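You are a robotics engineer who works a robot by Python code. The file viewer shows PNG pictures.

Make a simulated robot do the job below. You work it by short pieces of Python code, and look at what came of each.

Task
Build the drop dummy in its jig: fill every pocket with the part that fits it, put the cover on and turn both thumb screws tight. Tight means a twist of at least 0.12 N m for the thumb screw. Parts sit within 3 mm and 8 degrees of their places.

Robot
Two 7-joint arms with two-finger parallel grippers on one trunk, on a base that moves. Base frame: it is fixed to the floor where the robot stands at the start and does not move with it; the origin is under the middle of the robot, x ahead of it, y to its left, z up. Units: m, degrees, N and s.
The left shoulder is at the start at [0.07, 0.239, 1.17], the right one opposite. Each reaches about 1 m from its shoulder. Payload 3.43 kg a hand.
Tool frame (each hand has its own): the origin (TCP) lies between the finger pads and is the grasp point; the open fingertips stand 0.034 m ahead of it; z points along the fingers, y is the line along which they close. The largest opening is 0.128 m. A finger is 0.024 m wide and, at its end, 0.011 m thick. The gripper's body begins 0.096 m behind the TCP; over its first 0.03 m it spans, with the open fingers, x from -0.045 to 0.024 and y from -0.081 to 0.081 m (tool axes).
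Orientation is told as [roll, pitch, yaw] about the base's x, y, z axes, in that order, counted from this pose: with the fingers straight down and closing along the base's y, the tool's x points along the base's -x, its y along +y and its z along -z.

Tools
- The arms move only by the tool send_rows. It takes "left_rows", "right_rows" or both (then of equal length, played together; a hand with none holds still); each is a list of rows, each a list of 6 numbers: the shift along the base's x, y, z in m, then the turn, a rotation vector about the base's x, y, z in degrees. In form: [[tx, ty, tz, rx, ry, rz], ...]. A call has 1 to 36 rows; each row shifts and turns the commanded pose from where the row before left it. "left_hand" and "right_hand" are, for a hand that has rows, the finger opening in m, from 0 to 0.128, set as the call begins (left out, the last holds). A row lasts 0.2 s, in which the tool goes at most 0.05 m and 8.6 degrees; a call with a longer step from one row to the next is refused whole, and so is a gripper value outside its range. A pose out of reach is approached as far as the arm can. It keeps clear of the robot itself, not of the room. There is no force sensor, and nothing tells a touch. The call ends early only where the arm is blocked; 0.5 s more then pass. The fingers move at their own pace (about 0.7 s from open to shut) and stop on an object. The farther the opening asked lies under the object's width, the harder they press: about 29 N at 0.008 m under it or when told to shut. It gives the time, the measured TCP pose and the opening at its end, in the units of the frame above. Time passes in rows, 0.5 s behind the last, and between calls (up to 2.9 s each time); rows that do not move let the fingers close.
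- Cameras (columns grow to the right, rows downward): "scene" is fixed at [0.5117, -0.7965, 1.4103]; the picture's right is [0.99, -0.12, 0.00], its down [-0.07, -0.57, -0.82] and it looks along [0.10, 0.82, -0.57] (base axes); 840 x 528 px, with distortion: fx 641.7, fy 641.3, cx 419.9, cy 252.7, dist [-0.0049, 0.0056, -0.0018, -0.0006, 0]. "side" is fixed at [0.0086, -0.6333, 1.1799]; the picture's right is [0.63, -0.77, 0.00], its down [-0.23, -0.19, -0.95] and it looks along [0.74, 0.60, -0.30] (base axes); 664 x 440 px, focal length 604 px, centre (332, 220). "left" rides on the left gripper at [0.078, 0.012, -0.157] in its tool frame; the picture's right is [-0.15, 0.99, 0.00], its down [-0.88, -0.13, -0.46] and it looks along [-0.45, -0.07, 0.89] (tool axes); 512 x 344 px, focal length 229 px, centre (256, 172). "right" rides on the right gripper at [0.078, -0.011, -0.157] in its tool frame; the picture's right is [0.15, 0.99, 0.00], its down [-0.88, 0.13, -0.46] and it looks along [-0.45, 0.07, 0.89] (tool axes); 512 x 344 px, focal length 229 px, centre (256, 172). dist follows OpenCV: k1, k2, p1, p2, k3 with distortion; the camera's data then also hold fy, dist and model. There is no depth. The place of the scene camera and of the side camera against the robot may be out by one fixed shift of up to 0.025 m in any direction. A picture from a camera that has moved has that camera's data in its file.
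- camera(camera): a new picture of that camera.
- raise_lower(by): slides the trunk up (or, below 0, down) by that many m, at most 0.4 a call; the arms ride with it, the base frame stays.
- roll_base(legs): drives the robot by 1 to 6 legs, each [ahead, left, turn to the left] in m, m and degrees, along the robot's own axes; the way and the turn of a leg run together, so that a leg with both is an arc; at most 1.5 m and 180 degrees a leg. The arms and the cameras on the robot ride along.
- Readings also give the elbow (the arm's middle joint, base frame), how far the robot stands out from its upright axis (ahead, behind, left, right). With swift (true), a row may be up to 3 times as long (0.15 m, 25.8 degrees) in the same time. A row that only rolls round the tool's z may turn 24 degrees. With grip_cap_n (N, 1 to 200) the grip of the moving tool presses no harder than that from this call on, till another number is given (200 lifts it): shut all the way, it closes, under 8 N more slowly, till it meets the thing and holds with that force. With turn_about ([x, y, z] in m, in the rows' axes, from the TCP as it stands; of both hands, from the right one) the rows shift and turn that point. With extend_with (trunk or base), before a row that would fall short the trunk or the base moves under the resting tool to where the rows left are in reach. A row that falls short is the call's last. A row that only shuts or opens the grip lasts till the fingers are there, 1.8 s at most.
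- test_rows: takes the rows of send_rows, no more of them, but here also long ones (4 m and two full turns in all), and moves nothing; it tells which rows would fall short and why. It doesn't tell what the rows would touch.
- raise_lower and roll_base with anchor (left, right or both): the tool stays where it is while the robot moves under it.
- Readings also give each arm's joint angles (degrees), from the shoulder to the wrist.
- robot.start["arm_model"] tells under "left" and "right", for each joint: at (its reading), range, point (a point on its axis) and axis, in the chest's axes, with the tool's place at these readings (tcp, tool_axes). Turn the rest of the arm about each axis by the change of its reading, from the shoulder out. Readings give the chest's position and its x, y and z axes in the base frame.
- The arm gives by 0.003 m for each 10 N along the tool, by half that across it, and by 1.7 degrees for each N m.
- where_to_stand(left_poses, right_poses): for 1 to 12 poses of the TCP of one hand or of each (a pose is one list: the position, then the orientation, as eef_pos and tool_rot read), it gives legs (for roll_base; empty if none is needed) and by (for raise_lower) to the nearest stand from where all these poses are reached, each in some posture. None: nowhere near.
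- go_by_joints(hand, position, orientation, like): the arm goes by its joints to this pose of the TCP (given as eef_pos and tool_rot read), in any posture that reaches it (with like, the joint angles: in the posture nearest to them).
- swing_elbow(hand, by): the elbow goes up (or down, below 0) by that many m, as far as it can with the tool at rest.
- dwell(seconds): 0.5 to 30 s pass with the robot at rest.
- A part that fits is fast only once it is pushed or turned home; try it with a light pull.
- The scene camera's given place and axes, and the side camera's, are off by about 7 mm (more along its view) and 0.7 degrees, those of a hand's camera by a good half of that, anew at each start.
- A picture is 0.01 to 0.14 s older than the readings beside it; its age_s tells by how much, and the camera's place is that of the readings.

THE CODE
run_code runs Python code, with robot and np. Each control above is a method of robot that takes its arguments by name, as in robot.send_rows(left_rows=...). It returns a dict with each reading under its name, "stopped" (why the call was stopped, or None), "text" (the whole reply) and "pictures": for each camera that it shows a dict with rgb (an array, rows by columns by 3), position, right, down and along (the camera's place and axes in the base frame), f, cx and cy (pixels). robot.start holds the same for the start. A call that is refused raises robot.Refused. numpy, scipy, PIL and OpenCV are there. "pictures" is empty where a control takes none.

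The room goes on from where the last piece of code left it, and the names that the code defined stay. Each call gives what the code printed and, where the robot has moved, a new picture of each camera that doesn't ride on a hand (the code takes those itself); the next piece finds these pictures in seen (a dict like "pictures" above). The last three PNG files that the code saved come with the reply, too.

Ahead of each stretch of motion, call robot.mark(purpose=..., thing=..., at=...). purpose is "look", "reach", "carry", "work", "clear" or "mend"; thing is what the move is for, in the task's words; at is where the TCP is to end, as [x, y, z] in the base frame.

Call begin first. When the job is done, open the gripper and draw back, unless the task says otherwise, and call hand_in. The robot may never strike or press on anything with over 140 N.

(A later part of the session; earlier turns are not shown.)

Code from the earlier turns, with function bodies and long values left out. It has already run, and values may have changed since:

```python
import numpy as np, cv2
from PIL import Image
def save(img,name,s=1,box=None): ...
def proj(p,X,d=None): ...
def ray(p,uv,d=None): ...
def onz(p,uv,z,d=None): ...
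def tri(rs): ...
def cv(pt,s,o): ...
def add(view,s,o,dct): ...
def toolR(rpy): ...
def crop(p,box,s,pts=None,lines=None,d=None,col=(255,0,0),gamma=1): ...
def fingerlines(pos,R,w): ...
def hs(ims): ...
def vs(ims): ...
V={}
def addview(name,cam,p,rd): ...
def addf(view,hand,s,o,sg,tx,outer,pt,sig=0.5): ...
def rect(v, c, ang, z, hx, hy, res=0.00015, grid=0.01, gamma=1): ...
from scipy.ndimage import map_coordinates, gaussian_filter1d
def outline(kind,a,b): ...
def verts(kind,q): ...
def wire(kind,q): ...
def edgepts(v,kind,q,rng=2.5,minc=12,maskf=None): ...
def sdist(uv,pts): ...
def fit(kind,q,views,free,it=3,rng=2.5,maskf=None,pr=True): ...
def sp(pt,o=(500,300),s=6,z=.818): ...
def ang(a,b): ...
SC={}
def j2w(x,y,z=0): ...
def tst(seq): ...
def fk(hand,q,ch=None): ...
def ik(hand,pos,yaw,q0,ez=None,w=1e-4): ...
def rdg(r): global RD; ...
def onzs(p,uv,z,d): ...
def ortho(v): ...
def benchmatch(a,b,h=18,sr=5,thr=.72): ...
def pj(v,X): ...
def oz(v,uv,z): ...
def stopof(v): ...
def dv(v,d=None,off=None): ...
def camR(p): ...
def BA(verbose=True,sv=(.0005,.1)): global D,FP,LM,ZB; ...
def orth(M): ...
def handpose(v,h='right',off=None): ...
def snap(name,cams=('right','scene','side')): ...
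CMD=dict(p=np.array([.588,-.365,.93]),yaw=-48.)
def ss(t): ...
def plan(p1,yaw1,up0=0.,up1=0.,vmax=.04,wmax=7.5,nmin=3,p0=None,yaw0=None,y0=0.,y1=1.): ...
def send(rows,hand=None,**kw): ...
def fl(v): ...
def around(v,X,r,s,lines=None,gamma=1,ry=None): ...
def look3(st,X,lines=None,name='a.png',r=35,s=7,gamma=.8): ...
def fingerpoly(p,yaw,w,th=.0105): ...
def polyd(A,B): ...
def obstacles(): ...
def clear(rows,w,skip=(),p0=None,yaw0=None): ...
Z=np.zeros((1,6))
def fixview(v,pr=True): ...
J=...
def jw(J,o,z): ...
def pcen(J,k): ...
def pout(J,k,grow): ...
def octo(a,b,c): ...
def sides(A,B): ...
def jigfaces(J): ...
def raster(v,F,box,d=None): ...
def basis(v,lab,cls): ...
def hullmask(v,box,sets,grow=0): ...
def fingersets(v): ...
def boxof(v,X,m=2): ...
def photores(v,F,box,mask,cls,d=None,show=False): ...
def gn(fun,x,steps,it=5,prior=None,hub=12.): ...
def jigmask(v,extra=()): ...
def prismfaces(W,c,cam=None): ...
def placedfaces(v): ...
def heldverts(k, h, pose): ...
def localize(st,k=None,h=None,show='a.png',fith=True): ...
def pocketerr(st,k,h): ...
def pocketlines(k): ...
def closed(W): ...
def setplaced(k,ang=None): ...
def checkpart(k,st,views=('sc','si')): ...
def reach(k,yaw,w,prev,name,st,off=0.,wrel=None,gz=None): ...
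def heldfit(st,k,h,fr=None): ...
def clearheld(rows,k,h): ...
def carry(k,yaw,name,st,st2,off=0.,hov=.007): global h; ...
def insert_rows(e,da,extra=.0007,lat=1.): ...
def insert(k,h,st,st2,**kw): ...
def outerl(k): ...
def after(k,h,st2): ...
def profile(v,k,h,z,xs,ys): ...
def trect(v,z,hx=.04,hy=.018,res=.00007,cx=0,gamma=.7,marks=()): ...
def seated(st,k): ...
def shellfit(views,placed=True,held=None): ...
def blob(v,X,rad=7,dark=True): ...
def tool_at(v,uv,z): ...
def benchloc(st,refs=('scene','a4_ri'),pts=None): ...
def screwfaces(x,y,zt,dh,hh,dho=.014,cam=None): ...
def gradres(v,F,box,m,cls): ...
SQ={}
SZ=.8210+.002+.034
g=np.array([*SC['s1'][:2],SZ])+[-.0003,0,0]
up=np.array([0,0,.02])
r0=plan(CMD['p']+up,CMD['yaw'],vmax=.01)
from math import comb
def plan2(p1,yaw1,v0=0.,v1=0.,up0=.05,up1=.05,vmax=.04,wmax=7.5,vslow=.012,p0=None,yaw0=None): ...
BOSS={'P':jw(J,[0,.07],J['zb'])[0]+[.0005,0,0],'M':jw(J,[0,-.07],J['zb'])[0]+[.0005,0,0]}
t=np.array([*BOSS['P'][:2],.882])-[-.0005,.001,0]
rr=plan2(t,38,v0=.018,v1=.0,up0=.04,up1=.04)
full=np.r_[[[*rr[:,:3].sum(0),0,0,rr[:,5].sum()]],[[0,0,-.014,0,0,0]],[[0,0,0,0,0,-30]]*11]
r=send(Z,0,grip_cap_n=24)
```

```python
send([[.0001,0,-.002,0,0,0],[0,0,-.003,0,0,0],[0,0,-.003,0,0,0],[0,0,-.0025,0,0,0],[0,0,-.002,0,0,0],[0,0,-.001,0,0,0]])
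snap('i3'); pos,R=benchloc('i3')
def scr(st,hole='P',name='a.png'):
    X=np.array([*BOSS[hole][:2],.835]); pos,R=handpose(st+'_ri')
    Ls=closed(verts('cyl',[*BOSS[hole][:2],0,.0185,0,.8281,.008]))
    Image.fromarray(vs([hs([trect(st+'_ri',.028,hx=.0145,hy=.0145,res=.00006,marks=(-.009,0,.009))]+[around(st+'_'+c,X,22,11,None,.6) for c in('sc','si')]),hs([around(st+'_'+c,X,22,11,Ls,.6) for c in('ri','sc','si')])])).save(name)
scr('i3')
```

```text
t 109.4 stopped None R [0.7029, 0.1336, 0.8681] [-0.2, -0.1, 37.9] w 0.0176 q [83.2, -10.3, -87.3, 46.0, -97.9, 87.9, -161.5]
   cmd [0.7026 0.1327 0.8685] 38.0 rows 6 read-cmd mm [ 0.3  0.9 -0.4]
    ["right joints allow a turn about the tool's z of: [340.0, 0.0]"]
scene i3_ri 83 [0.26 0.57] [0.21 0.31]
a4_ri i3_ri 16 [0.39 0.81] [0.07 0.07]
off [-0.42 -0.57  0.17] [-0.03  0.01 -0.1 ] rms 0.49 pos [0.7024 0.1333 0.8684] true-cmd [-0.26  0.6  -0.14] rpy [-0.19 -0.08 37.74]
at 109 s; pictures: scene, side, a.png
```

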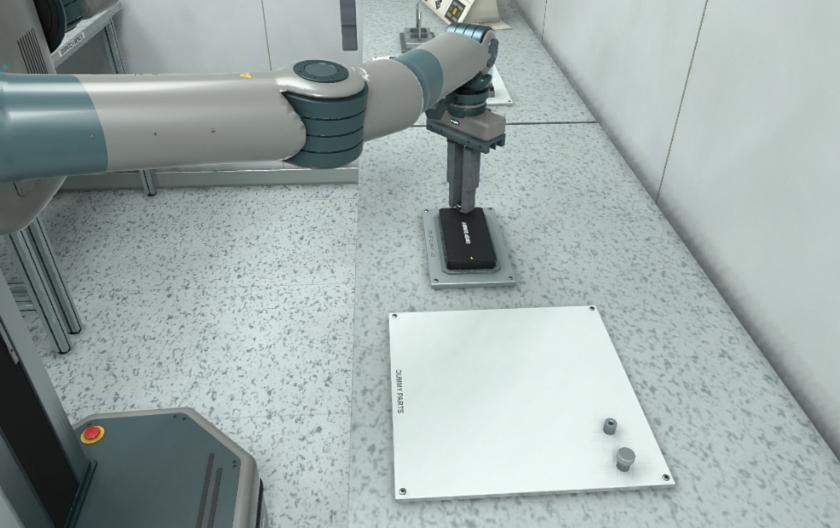

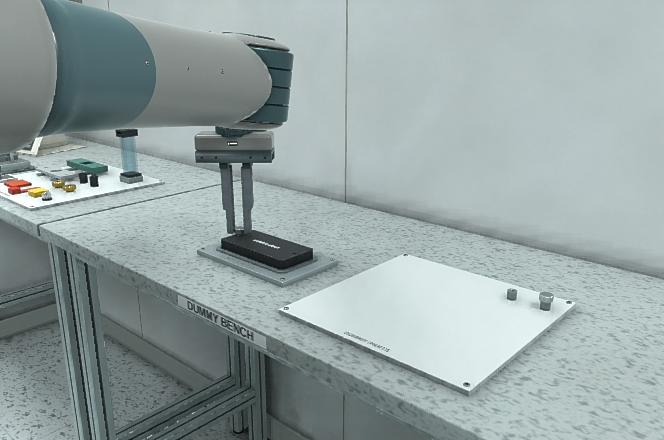

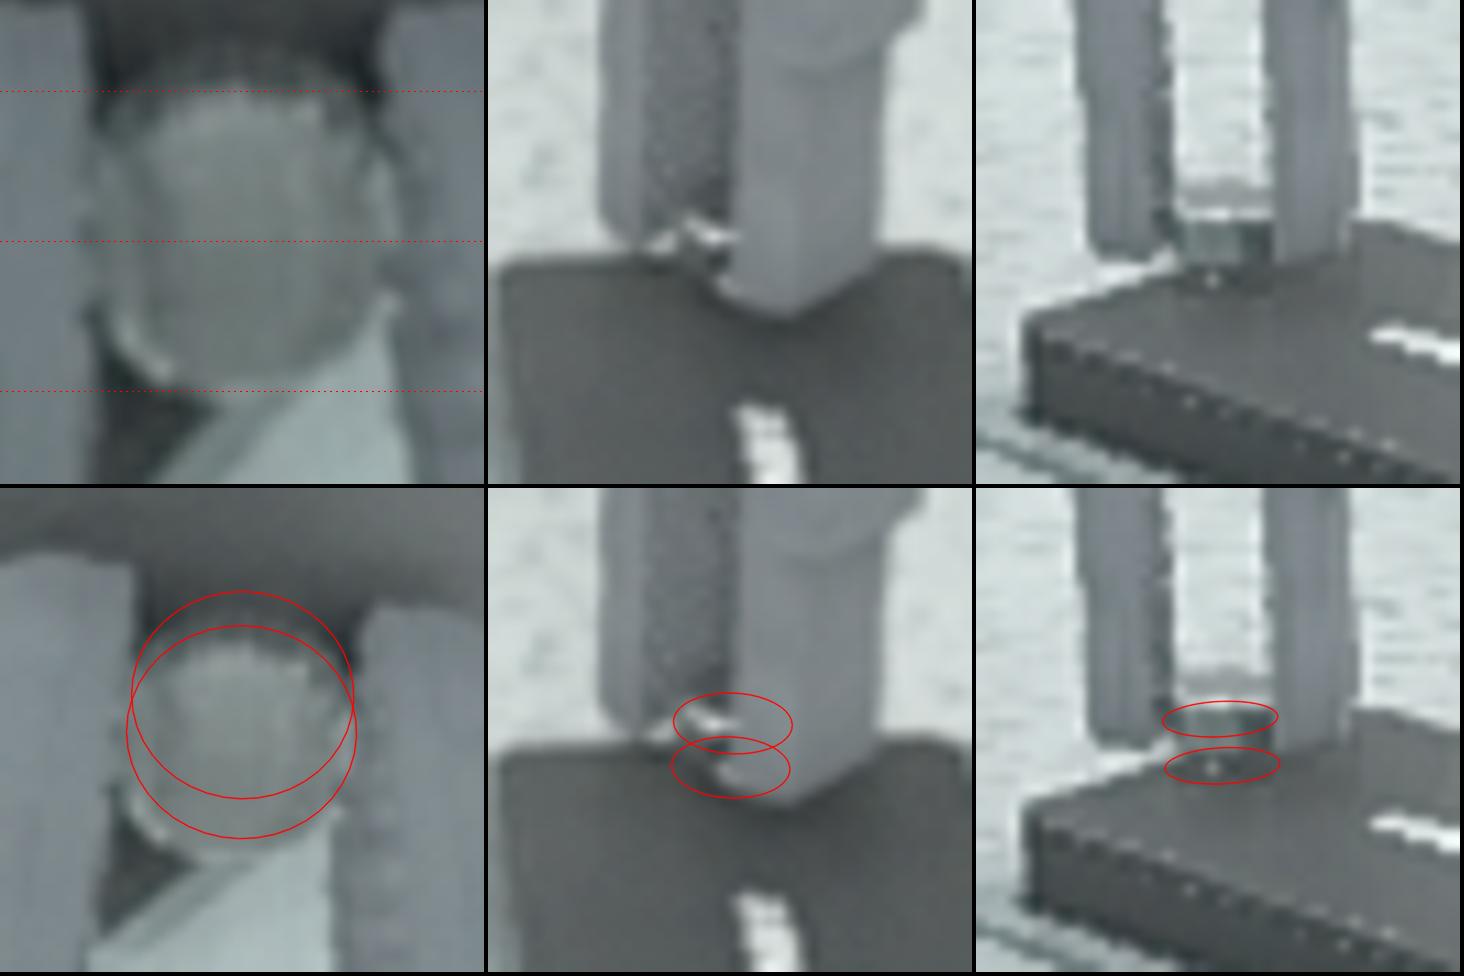

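```python
def stroke(total,dz0,dz1,wmax=22):
    sg=np.sign(total); n=int(np.ceil((abs(total)-2*wmax)/wmax)); w=np.r_[.35,.7,np.ones(n),.7,.3]; w=w/w.sum()*total
    z=np.r_[dz0*.6,dz0*.4,np.full(len(w)-2,dz1/(len(w)-2))]
    return np.c_[np.zeros((len(w),2)),z,np.zeros((len(w),2)),w]
robot.mark(purpose='work',thing='first thumb screw',at=(CMD['p']-[0,0,.0035]).round(4).tolist())
try:
    send(stroke(-330,-.002,-.0015))
    snap('i4'); pos,R=benchloc('i4'); scr('i4')
except robot.Refused as ex: print('refused',ex)
```

```text
t 113.3 stopped None R [0.7019, 0.133, 0.867] [0.2, -0.1, 67.8] w 0.0177 q [76.4, -11.7, -71.4, 45.1, -114.6, 94.9, 165.8]
   cmd [0.7026 0.1327 0.865 ] -292.0 rows 17 read-cmd mm [-0.7  0.3  2. ]
    ["right joints allow a turn about the tool's z of: [10.0, -340.0]"]
scene i4_ri 66 [0.09 0.42] [0.78 0.57]
a4_ri i4_ri 36 [ 0.74 -0.14] [0.35 0.26]
off [ 0.39  0.15 -1.22] [-0.08  0.07  0.11] rms 0.54 pos [0.7022 0.1334 0.8657] true-cmd [-0.38  0.7   0.65] rpy [1.600e-01 1.000e-02 6.782e+01]
at 113 s; pictures: scene, side, a.png
```

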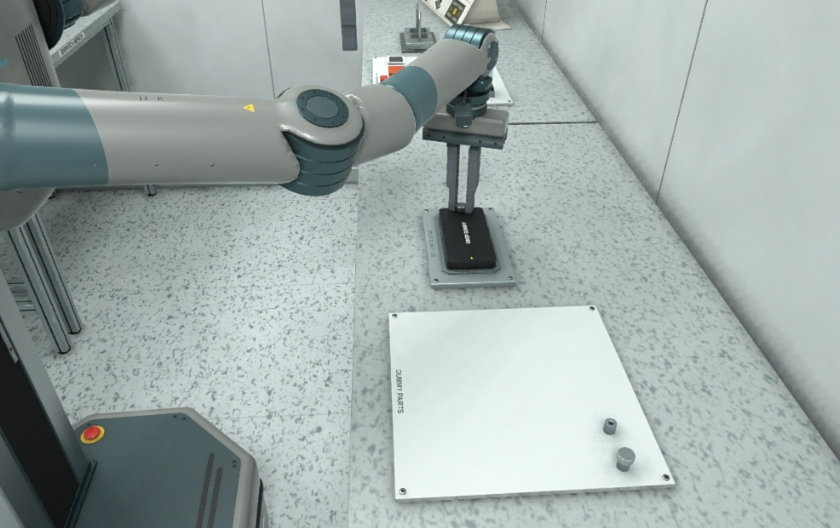

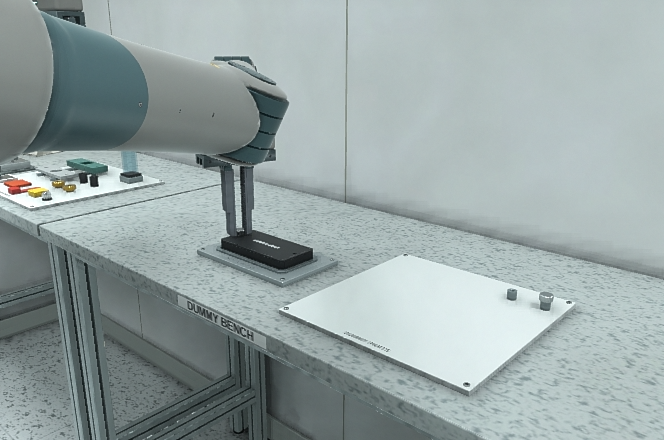

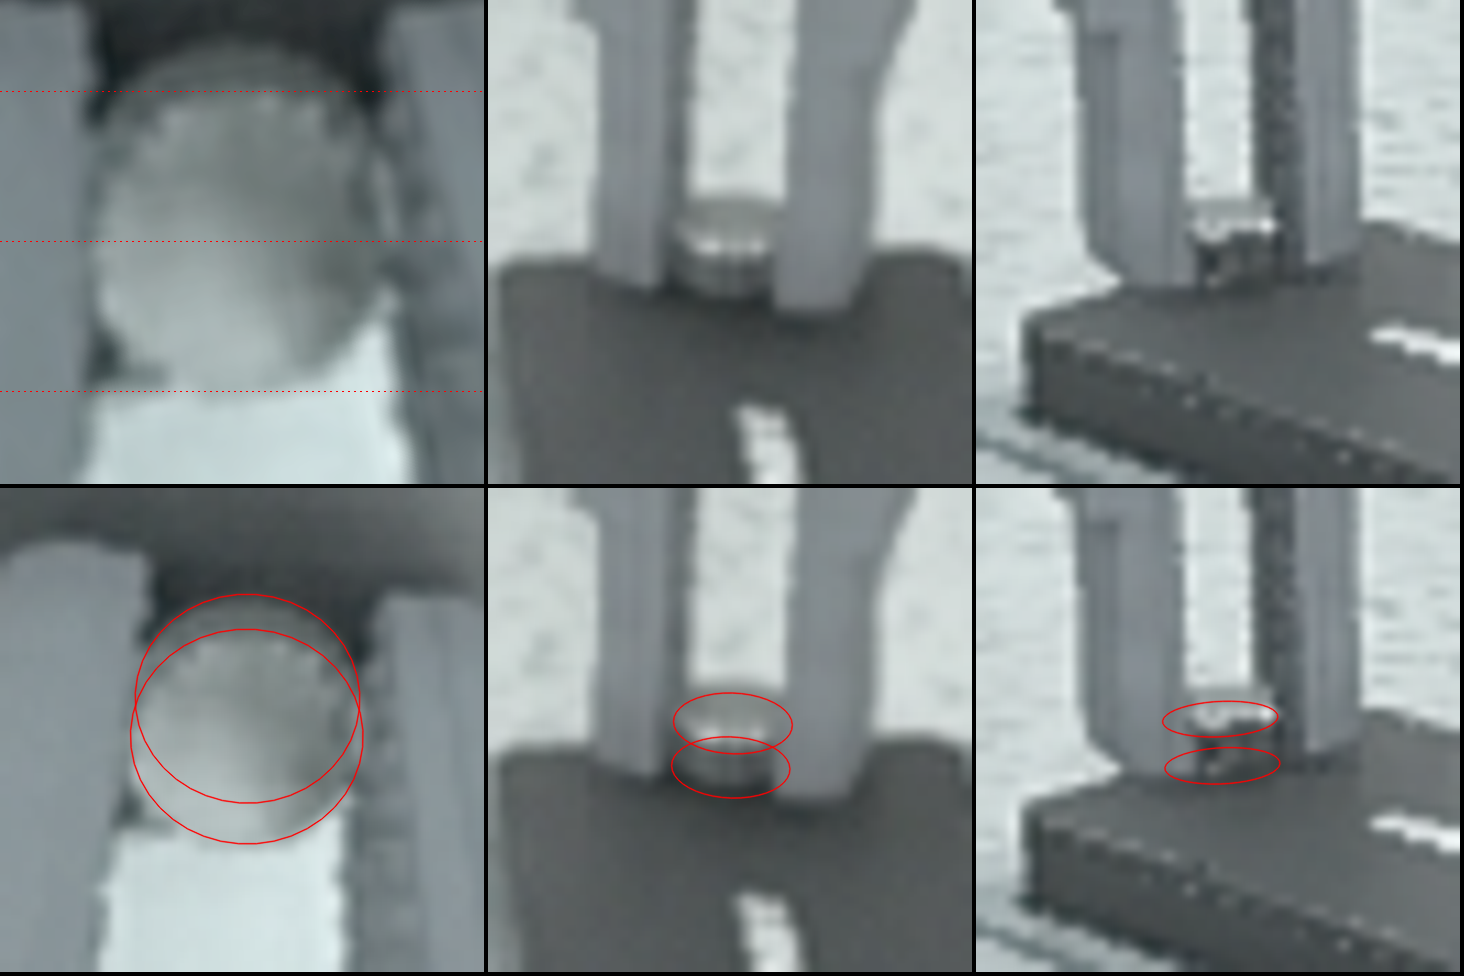

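```python
robot.mark(purpose='work',thing='first thumb screw',at=(CMD['p']+[0,0,.0015]).round(4).tolist())
send(np.r_[Z,stroke(328,.0015,0,23.5)],.027)
snap('i5'); pos,R=benchloc('i5'); scr('i5')
```

```text
t 117.6 stopped None R [0.7028, 0.132, 0.8682] [0.0, 0.1, 36.0] w 0.0267 q [83.2, -10.4, -88.4, 45.4, -96.8, 87.2, -160.1]
   cmd [0.7026 0.1327 0.8665] 36.0 rows 17 read-cmd mm [ 0.2 -0.7  1.7]
    ["right joints allow a turn about the tool's z of: [340.0, -10.0]"]
scene i5_ri 79 [0.4  0.21] [0.71 0.31]
a4_ri i5_ri 12 [ 1.28 -0.08] [0.16 0.1 ]
off [-0.3   0.13 -0.81] [ 0.02  0.04 -0.1 ] rms 0.5 pos [0.7024 0.1324 0.867 ] true-cmd [-0.21 -0.26  0.54] rpy [ 0.08  0.09 35.86]
at 118 s; pictures: scene, side, a.png
```

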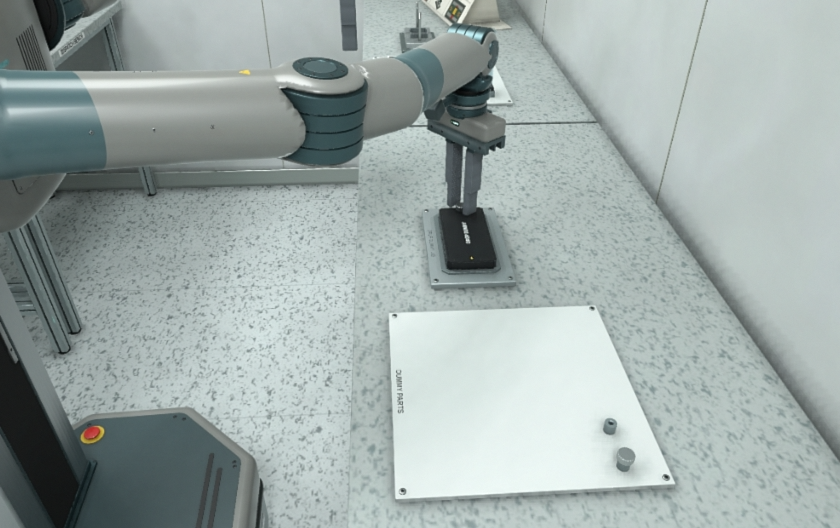

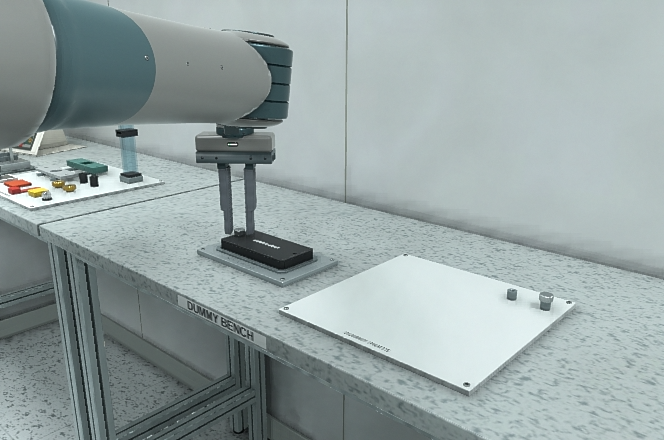

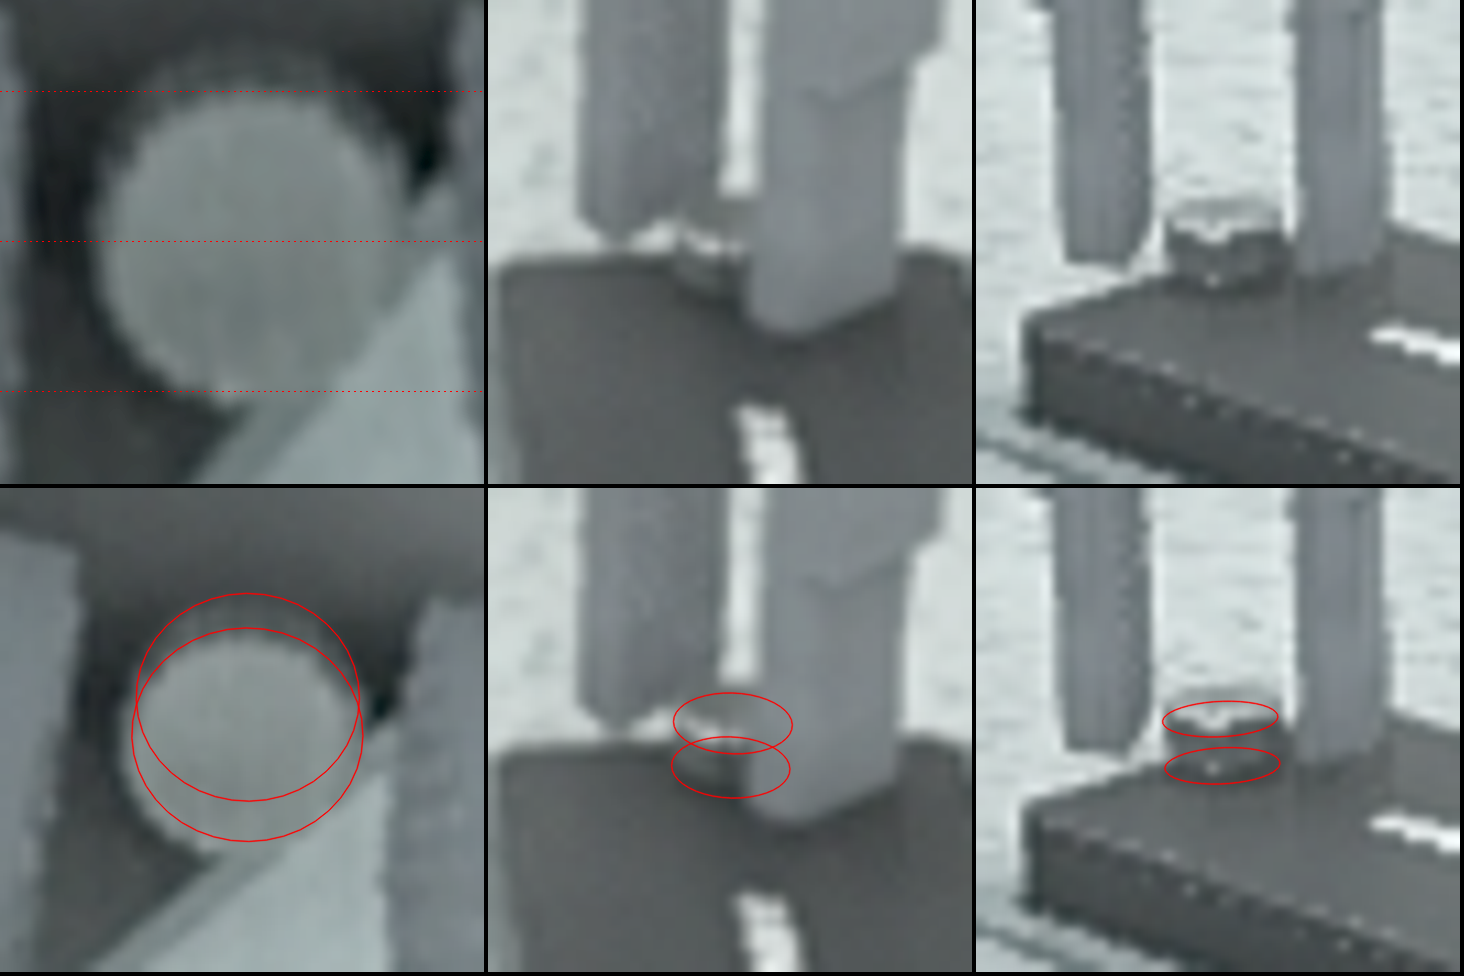

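```python
robot.mark(purpose='work',thing='first thumb screw',at=(CMD['p']-[0,0,.002]).round(4).tolist())
rows=stroke(-328,-.0006,-.0018); rows[0,1]=.0004
send(np.r_[Z,rows],0,grip_cap_n=24)
snap('i6'); pos,R=benchloc('i6'); scr('i6')
```

```text
t 121.9 stopped None R [0.7017, 0.1335, 0.8664] [0.2, 0.0, 67.8] w 0.0174 q [77.1, -11.5, -73.0, 45.0, -112.7, 94.2, 166.0]
   cmd [0.7026 0.1331 0.8641] -292.0 rows 18 read-cmd mm [-0.9  0.4  2.3]
    ["right joints allow a turn about the tool's z of: [10.0, -330.0]"]
scene i6_ri 66 [-0.11  0.63] [0.14 0.2 ]
a4_ri i6_ri 36 [-0.07  0.33] [0.13 0.06]
off [ 0.28 -0.45 -0.14] [-0.08  0.05  0.07] rms 0.49 pos [0.7021 0.1331 0.866 ] true-cmd [-0.5  -0.01  1.87] rpy [2.600e-01 6.000e-02 6.788e+01]
at 122 s; pictures: scene, side, a.png
```

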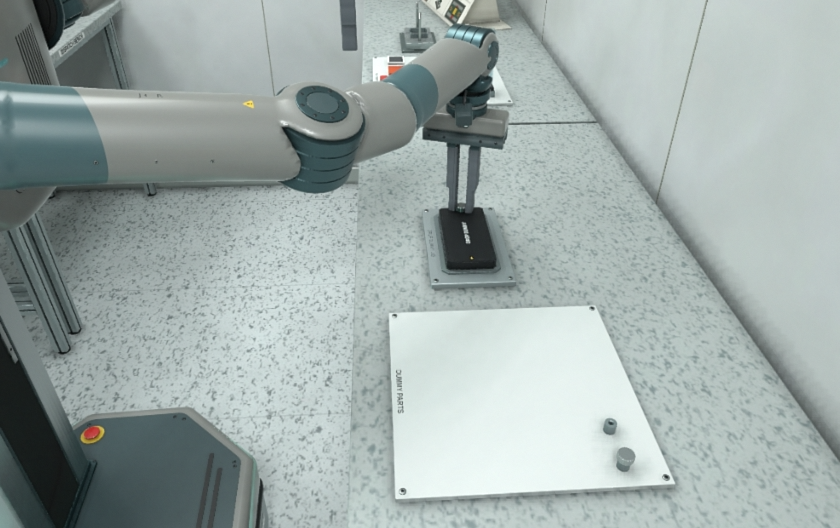

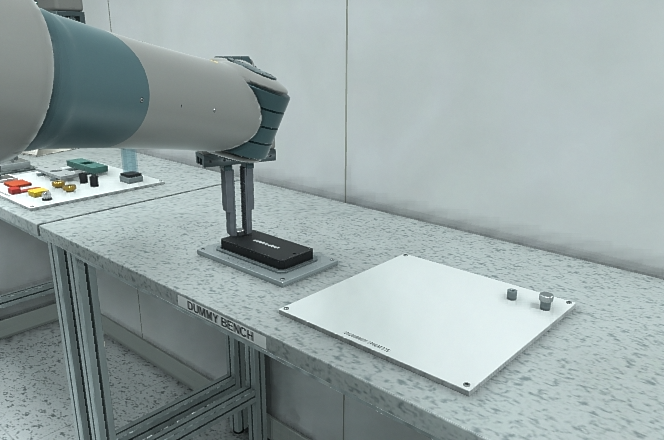

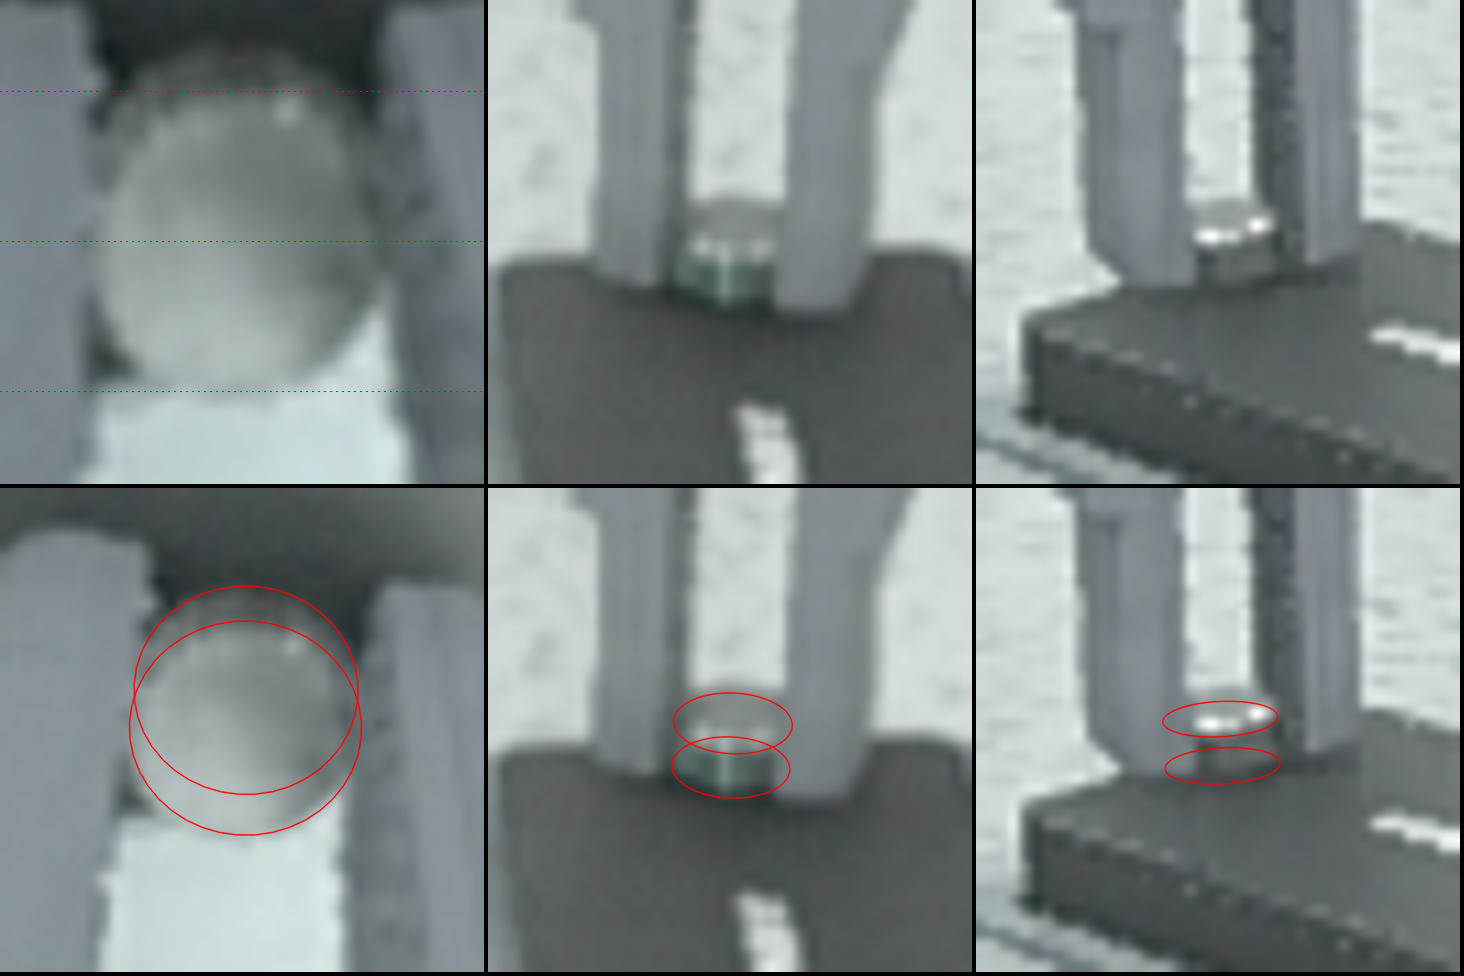

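```python
def headtop(st,xy,z0=.836,show=True):
    out=[]
    for c,hw in(('sc',1.0),('si',1.5)):
        v=st+'_'+c; I=V[v]['rgb'].astype(float).mean(2)
        W=verts('cyl',[*xy,0,.0185,0,z0,0])[:40]; uv=pj(v,W); top=uv[uv[:,1].argmin()]; k=(pj(v,W+[0,0,.001])[:,1].min()-top[1])
        rs=np.arange(top[1]-6,top[1]+3,.1); pr=np.mean([map_coordinates(I,[rs-.5,np.full(len(rs),top[0]+du-.5)],order=1) for du in np.linspace(-hw,hw,5)],0)
        g=gaussian_filter1d(pr,4,order=1); j=g.argmin(); a,b=pr[max(j-15,0)],pr[min(j+13,len(pr)-1)]
        jj=np.arange(max(j-15,0),min(j+13,len(pr)-1)); e=rs[jj[0]]+.1*np.clip((pr[jj]-b)/(a-b),0,1).sum()
        out.append(z0+(e-top[1])/k*.001)
    if show: print(st,np.round(out,4))
    return out
for st in('i3','i4','i5','i6'): headtop(st,[.7024,.1335])
for st in('h3','i6'): headtop(st,SC['s2'][:2],.829)
Image.fromarray(vs([hs([around(st+'_'+c,[.7024,.1335,.833],11,16,None,.6) for st in('i3','i4','i5','i6')]) for c in('sc','si')])).save('a.png')
```

```text
i3 [0.8428 0.8342]
i4 [0.8382 0.832 ]
i5 [0.8382 0.8319]
i6 [0.838  0.8309]
h3 [0.8289 0.8293]
i6 [0.8289 0.8293]
at 122 s; pictures: a.png
```

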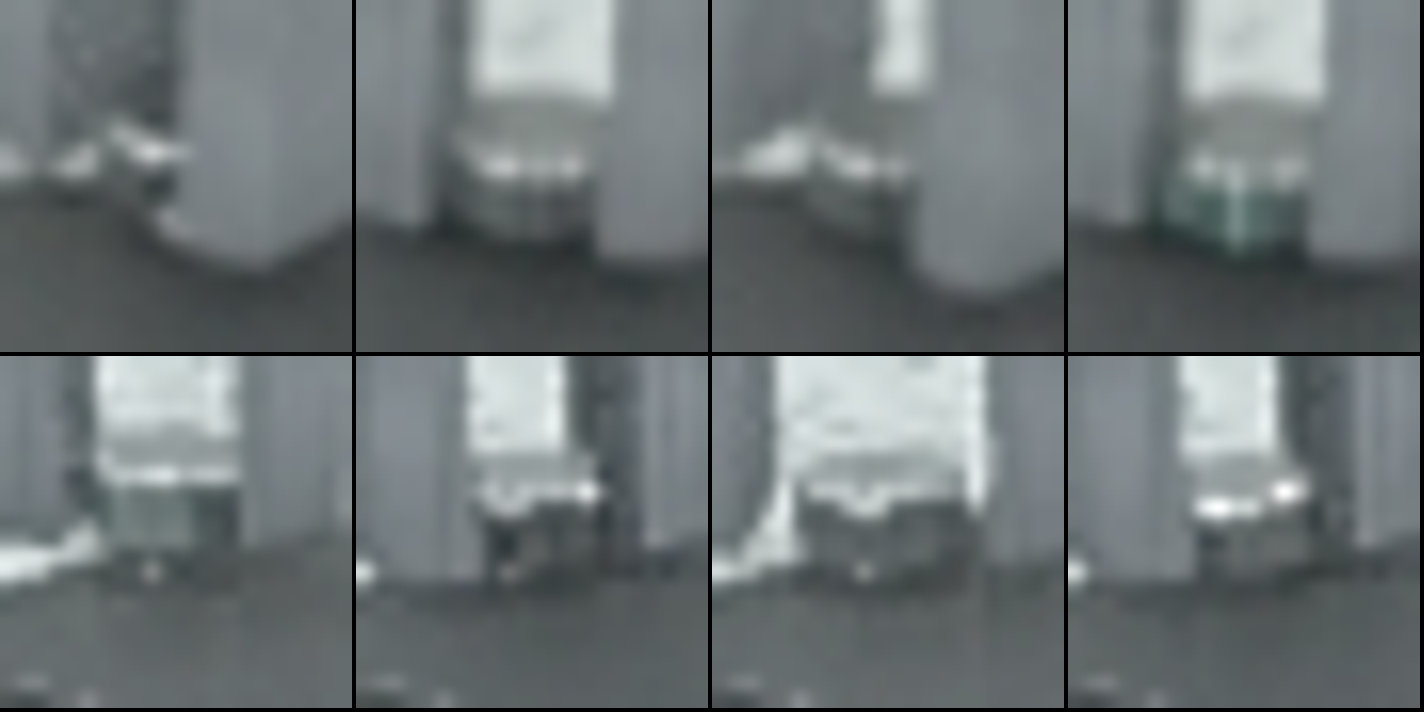

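```python
robot.mark(purpose='work',thing='first thumb screw',at=CMD['p'].round(4).tolist())
send(np.r_[Z,stroke(328,.001,0,23.5)],.027)
snap('i7'); pos,R=benchloc('i7'); headtop('i7',[.7024,.1335]); scr('i7',name='b.png')
if np.linalg.norm(pos[:2]-[.7023,.1334])<.0015:
    send(np.r_[Z,stroke(-328,-.0003,-.001)],0,grip_cap_n=24)
    snap('i8'); pos,R=benchloc('i8'); scr('i8'); headtop('i8',[.7024,.1335])
```

```text
t 126.1 stopped None R [0.7019, 0.1335, 0.8659] [0.1, 0.0, 36.1] w 0.0273 q [82.9, -10.4, -88.2, 45.4, -97.2, 87.0, -160.2]
   cmd [0.7026 0.1331 0.8651] 36.0 rows 17 read-cmd mm [-0.7  0.4  0.8]
    ["right joints allow a turn about the tool's z of: [340.0, -10.0]"]
scene i7_ri 78 [-0.38  0.69] [0.54 0.18]
a4_ri i7_ri 12 [0.3  0.76] [0.13 0.07]
off [ 0.36 -0.58 -0.38] [ 0.01  0.04 -0.13] rms 0.44 pos [0.7026 0.133  0.8654] true-cmd [-0.06 -0.06  0.28] rpy [ 0.14  0.04 35.96]
i7 [0.838 0.831]
t 130.6 stopped None R [0.7007, 0.1329, 0.8649] [-0.1, 0.0, 67.8] w 0.0173 q [76.5, -11.6, -72.7, 45.1, -113.7, 94.1, 165.9]
   cmd [0.7026 0.1331 0.8638] -292.0 rows 18 read-cmd mm [-1.9 -0.2  1.1]
    ["right joints allow a turn about the tool's z of: [10.0, -330.0]"]
scene i8_ri 65 [-0.59 -0.12] [0.2  0.28]
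a4_ri i8_ri 35 [-0.61 -0.51] [0.19 0.08]
off [ 0.9   0.13 -0.05] [-0.02  0.1   0.15] rms 0.55 pos [0.7021 0.1332 0.8646] true-cmd [-0.57  0.14  0.8 ] rpy [-4.000e-02  5.000e-02  6.792e+01]
i8 [0.8369 0.8306]
at 131 s; pictures: scene, side, b.png, a.png
```

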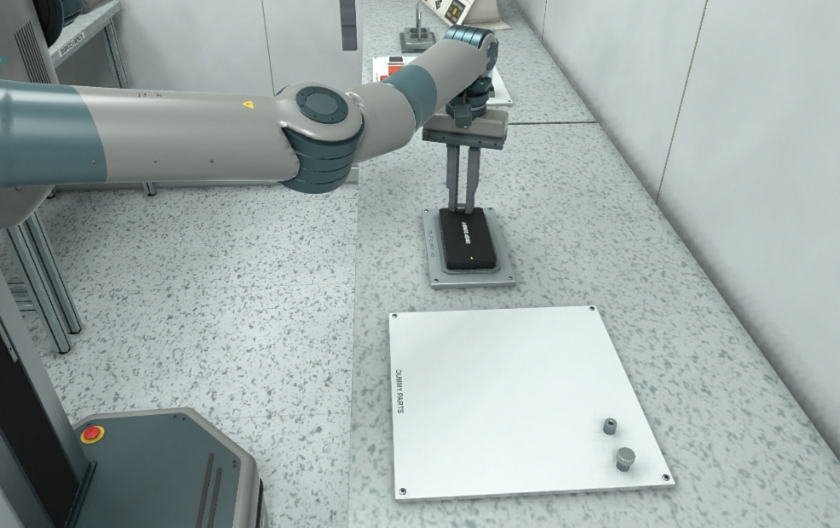

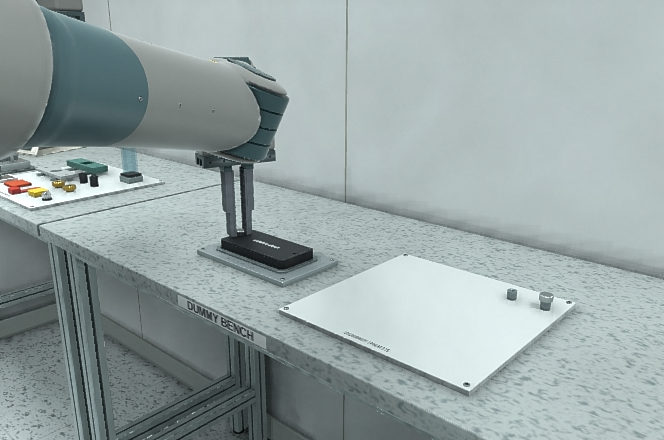

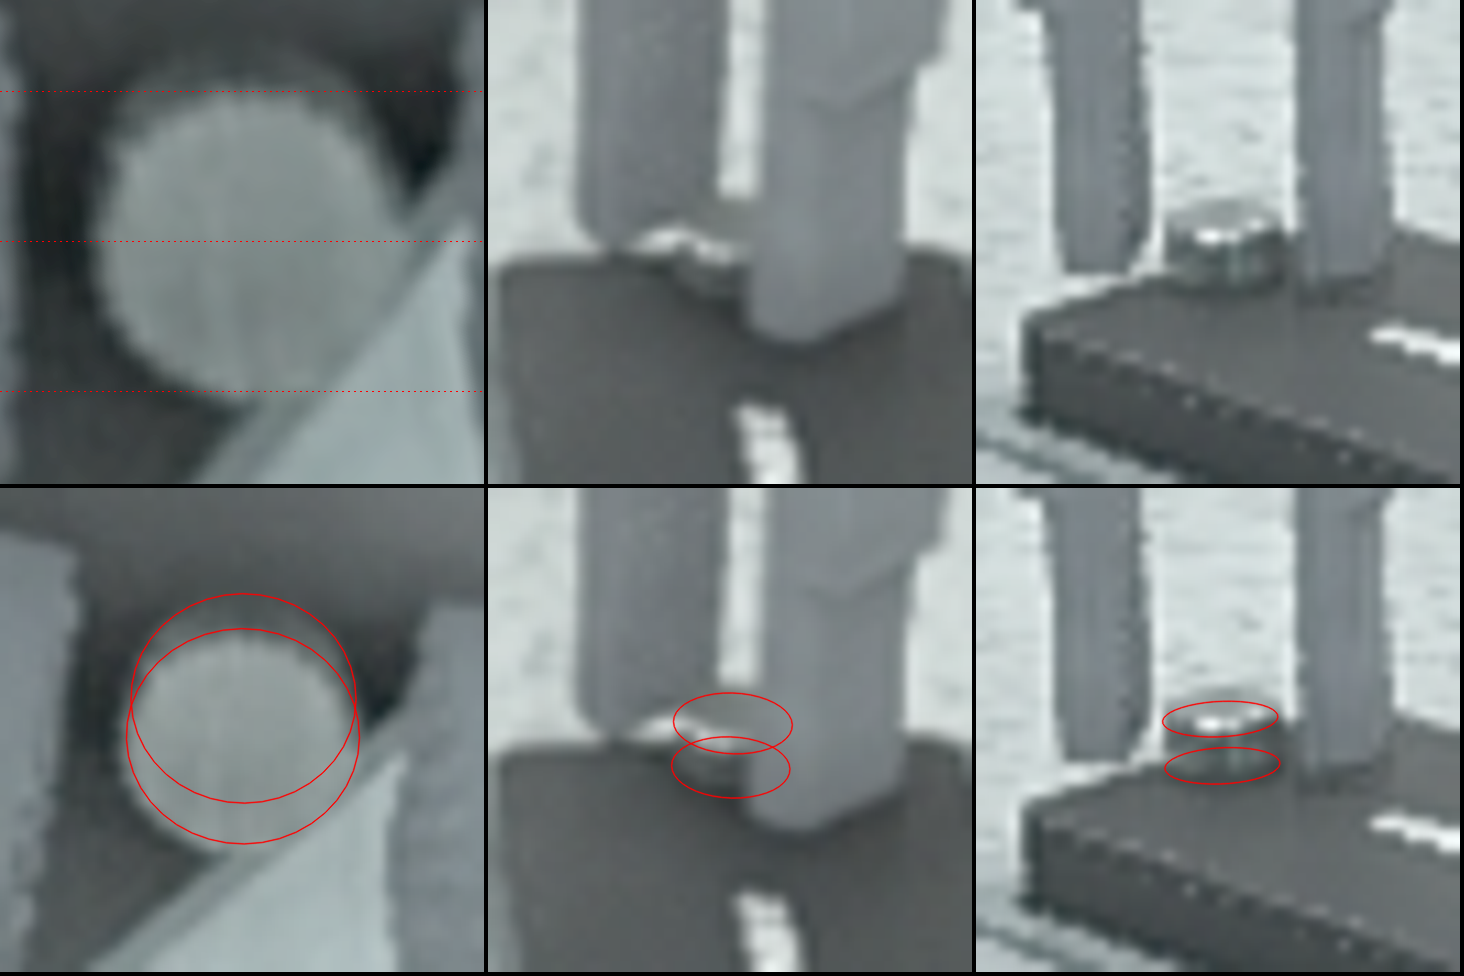

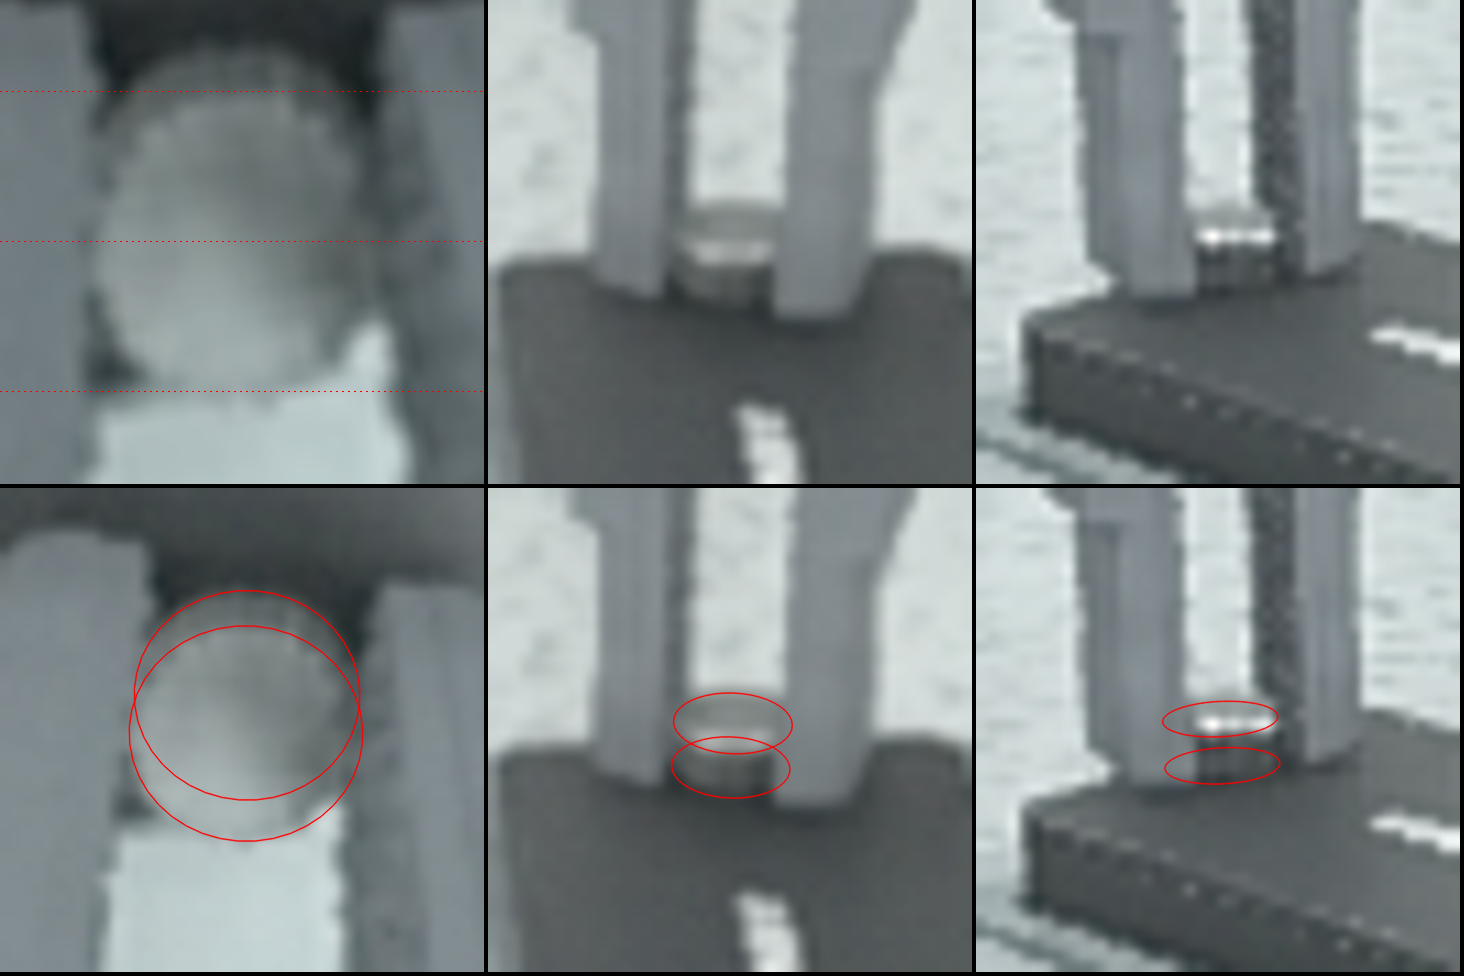

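```python
robot.mark(purpose='work',thing='first thumb screw',at=CMD['p'].round(4).tolist())
send(np.r_[Z,stroke(328,.0006,0,23.5)],.027)
snap('i9'); pos,R=benchloc('i9'); headtop('i9',[.7024,.1335])
if np.linalg.norm(pos[:2]-[.7023,.1334])<.0015:
    send(np.r_[Z,stroke(-164,-.0002,-.0004)],0,grip_cap_n=24)
    snap('i10'); pos,R=benchloc('i10'); scr('i10'); headtop('i10',[.7024,.1335])
```

```text
t 134.9 stopped None R [0.7021, 0.1327, 0.8651] [0.0, 0.0, 36.3] w 0.0272 q [83.4, -10.6, -89.5, 45.0, -95.9, 86.5, -160.5]
   cmd [0.7026 0.1331 0.8644] 36.0 rows 17 read-cmd mm [-0.5 -0.4  0.7]
    ["right joints allow a turn about the tool's z of: [340.0, -10.0]"]
scene i9_ri 78 [-0.73  0.8 ] [0.63 0.4 ]
a4_ri i9_ri 12 [0.12 0.37] [0.15 0.11]
off [ 0.87 -0.33 -0.79] [-0.02  0.07 -0.08] rms 0.51 pos [0.7032 0.1325 0.8641] true-cmd [ 0.61 -0.63 -0.31] rpy [ 0.06  0.09 36.12]
i9 [0.8369 0.8306]
t 137.8 stopped None R [0.7025, 0.133, 0.8641] [0.1, -0.3, -128.1] w 0.0176 q [80.8, -10.9, -83.5, 44.8, -102.3, 89.3, 3.2]
   cmd [0.7026 0.1331 0.8638] -128.0 rows 11 read-cmd mm [-0.1 -0.1  0.3]
    ["right joints allow a turn about the tool's z of: [170.0, -170.0]"]
scene i10_ri 74 [0.23 0.28] [0.46 0.3 ]
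a4_ri i10_ri 27 [ 0.09 -0.03] [0.13 0.12]
off [-0.47 -0.37  0.24] [ 0.05 -0.06  0.18] rms 0.56 pos [0.7018 0.1329 0.8642] true-cmd [-0.81 -0.17  0.38] rpy [ 8.0000e-02 -1.9000e-01 -1.2787e+02]
i10 [0.8368 0.8367]
at 138 s; pictures: scene, side, a.png
```

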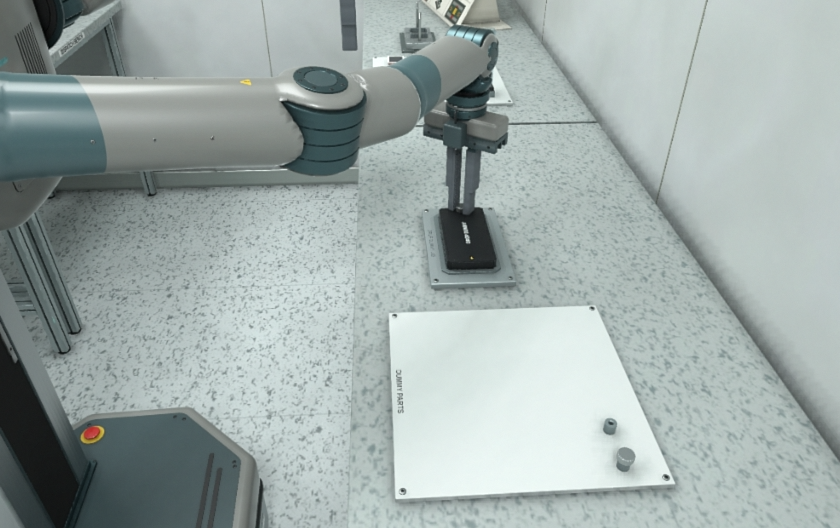

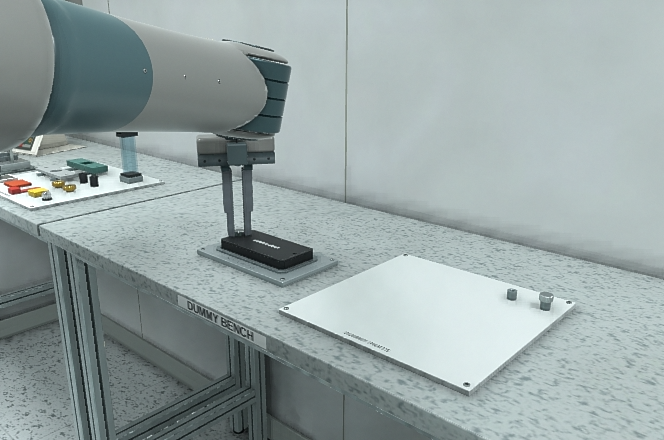

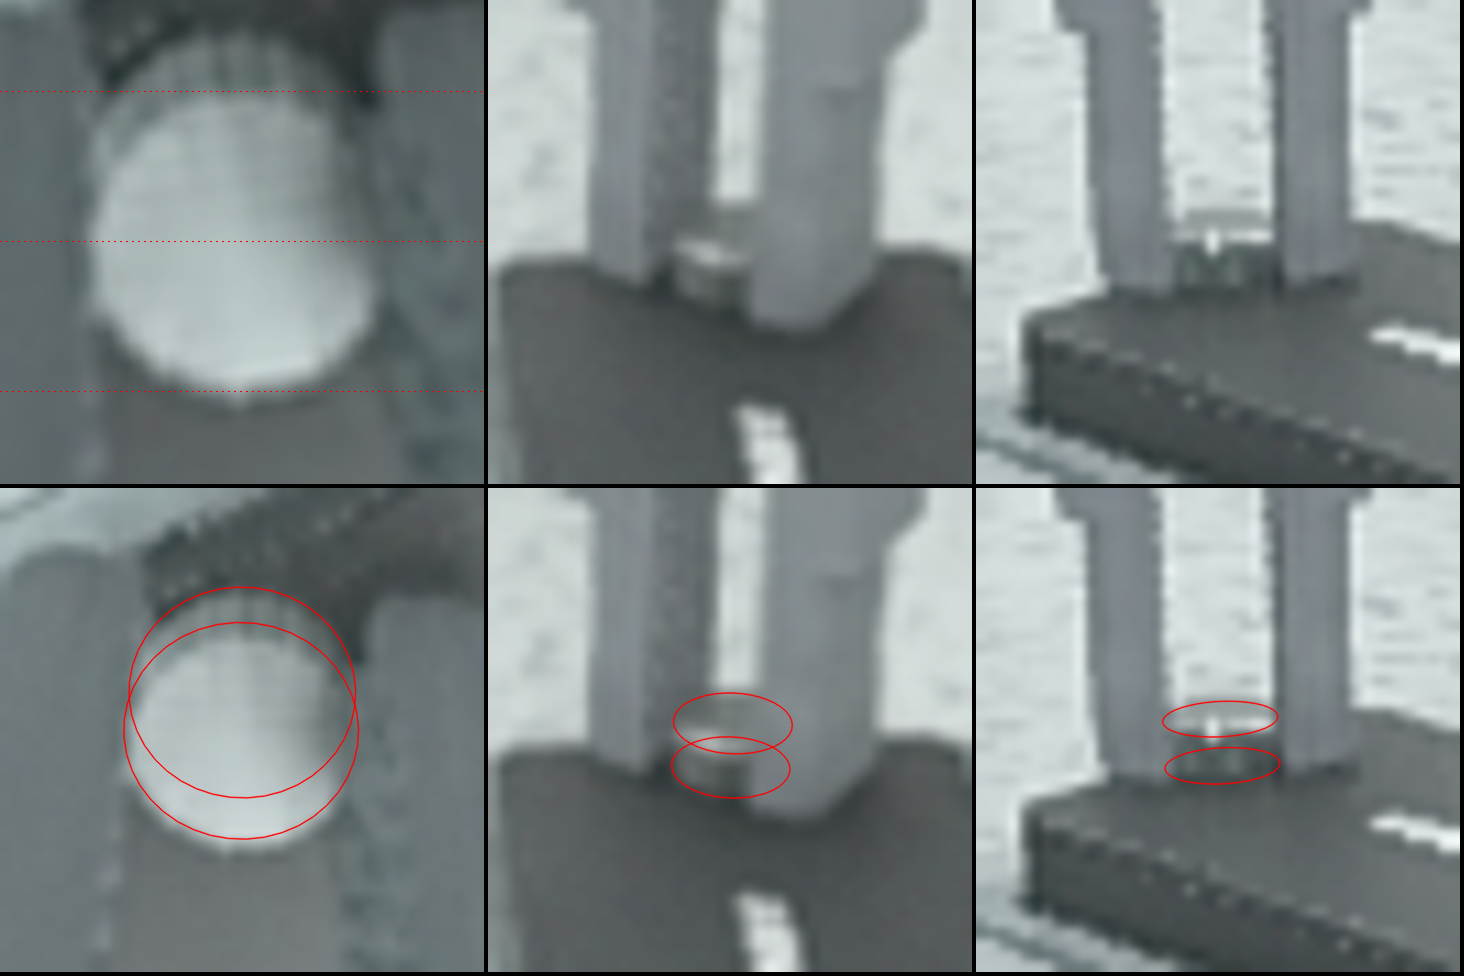

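```python
send(stroke(-164,0,-.0003,18))
snap('i11'); pos,R=benchloc('i11'); scr('i11'); headtop('i11',[.7024,.1335])
Image.fromarray(vs([hs([around(st+'_'+c,[.7024,.1335,.833],9,16,None,.8) for st in('i7','i8','i9','i10','i11')]) for c in('sc','si')])).save('b.png')
```

```text
t 140.7 stopped None R [0.7024, 0.134, 0.8646] [0.1, -0.1, 67.8] w 0.0176 q [77.1, -11.4, -73.2, 45.3, -112.6, 94.1, 166.1]
   cmd [0.7026 0.1331 0.8635] -292.0 rows 12 read-cmd mm [-0.2  0.9  1.1]
    ["right joints allow a turn about the tool's z of: [10.0, -330.0]"]
scene i11_ri 66 [0.13 0.48] [0.36 0.42]
a4_ri i11_ri 35 [ 0.4  -0.03] [0.21 0.14]
off [ 0.17 -0.29 -0.59] [0.01 0.05 0.14] rms 0.57 pos [0.7024 0.1337 0.8638] true-cmd [-0.22  0.64  0.32] rpy [ 0.21 -0.08 67.98]
i11 [0.8365 0.8367]
at 141 s; pictures: scene, side, a.png, b.png
```

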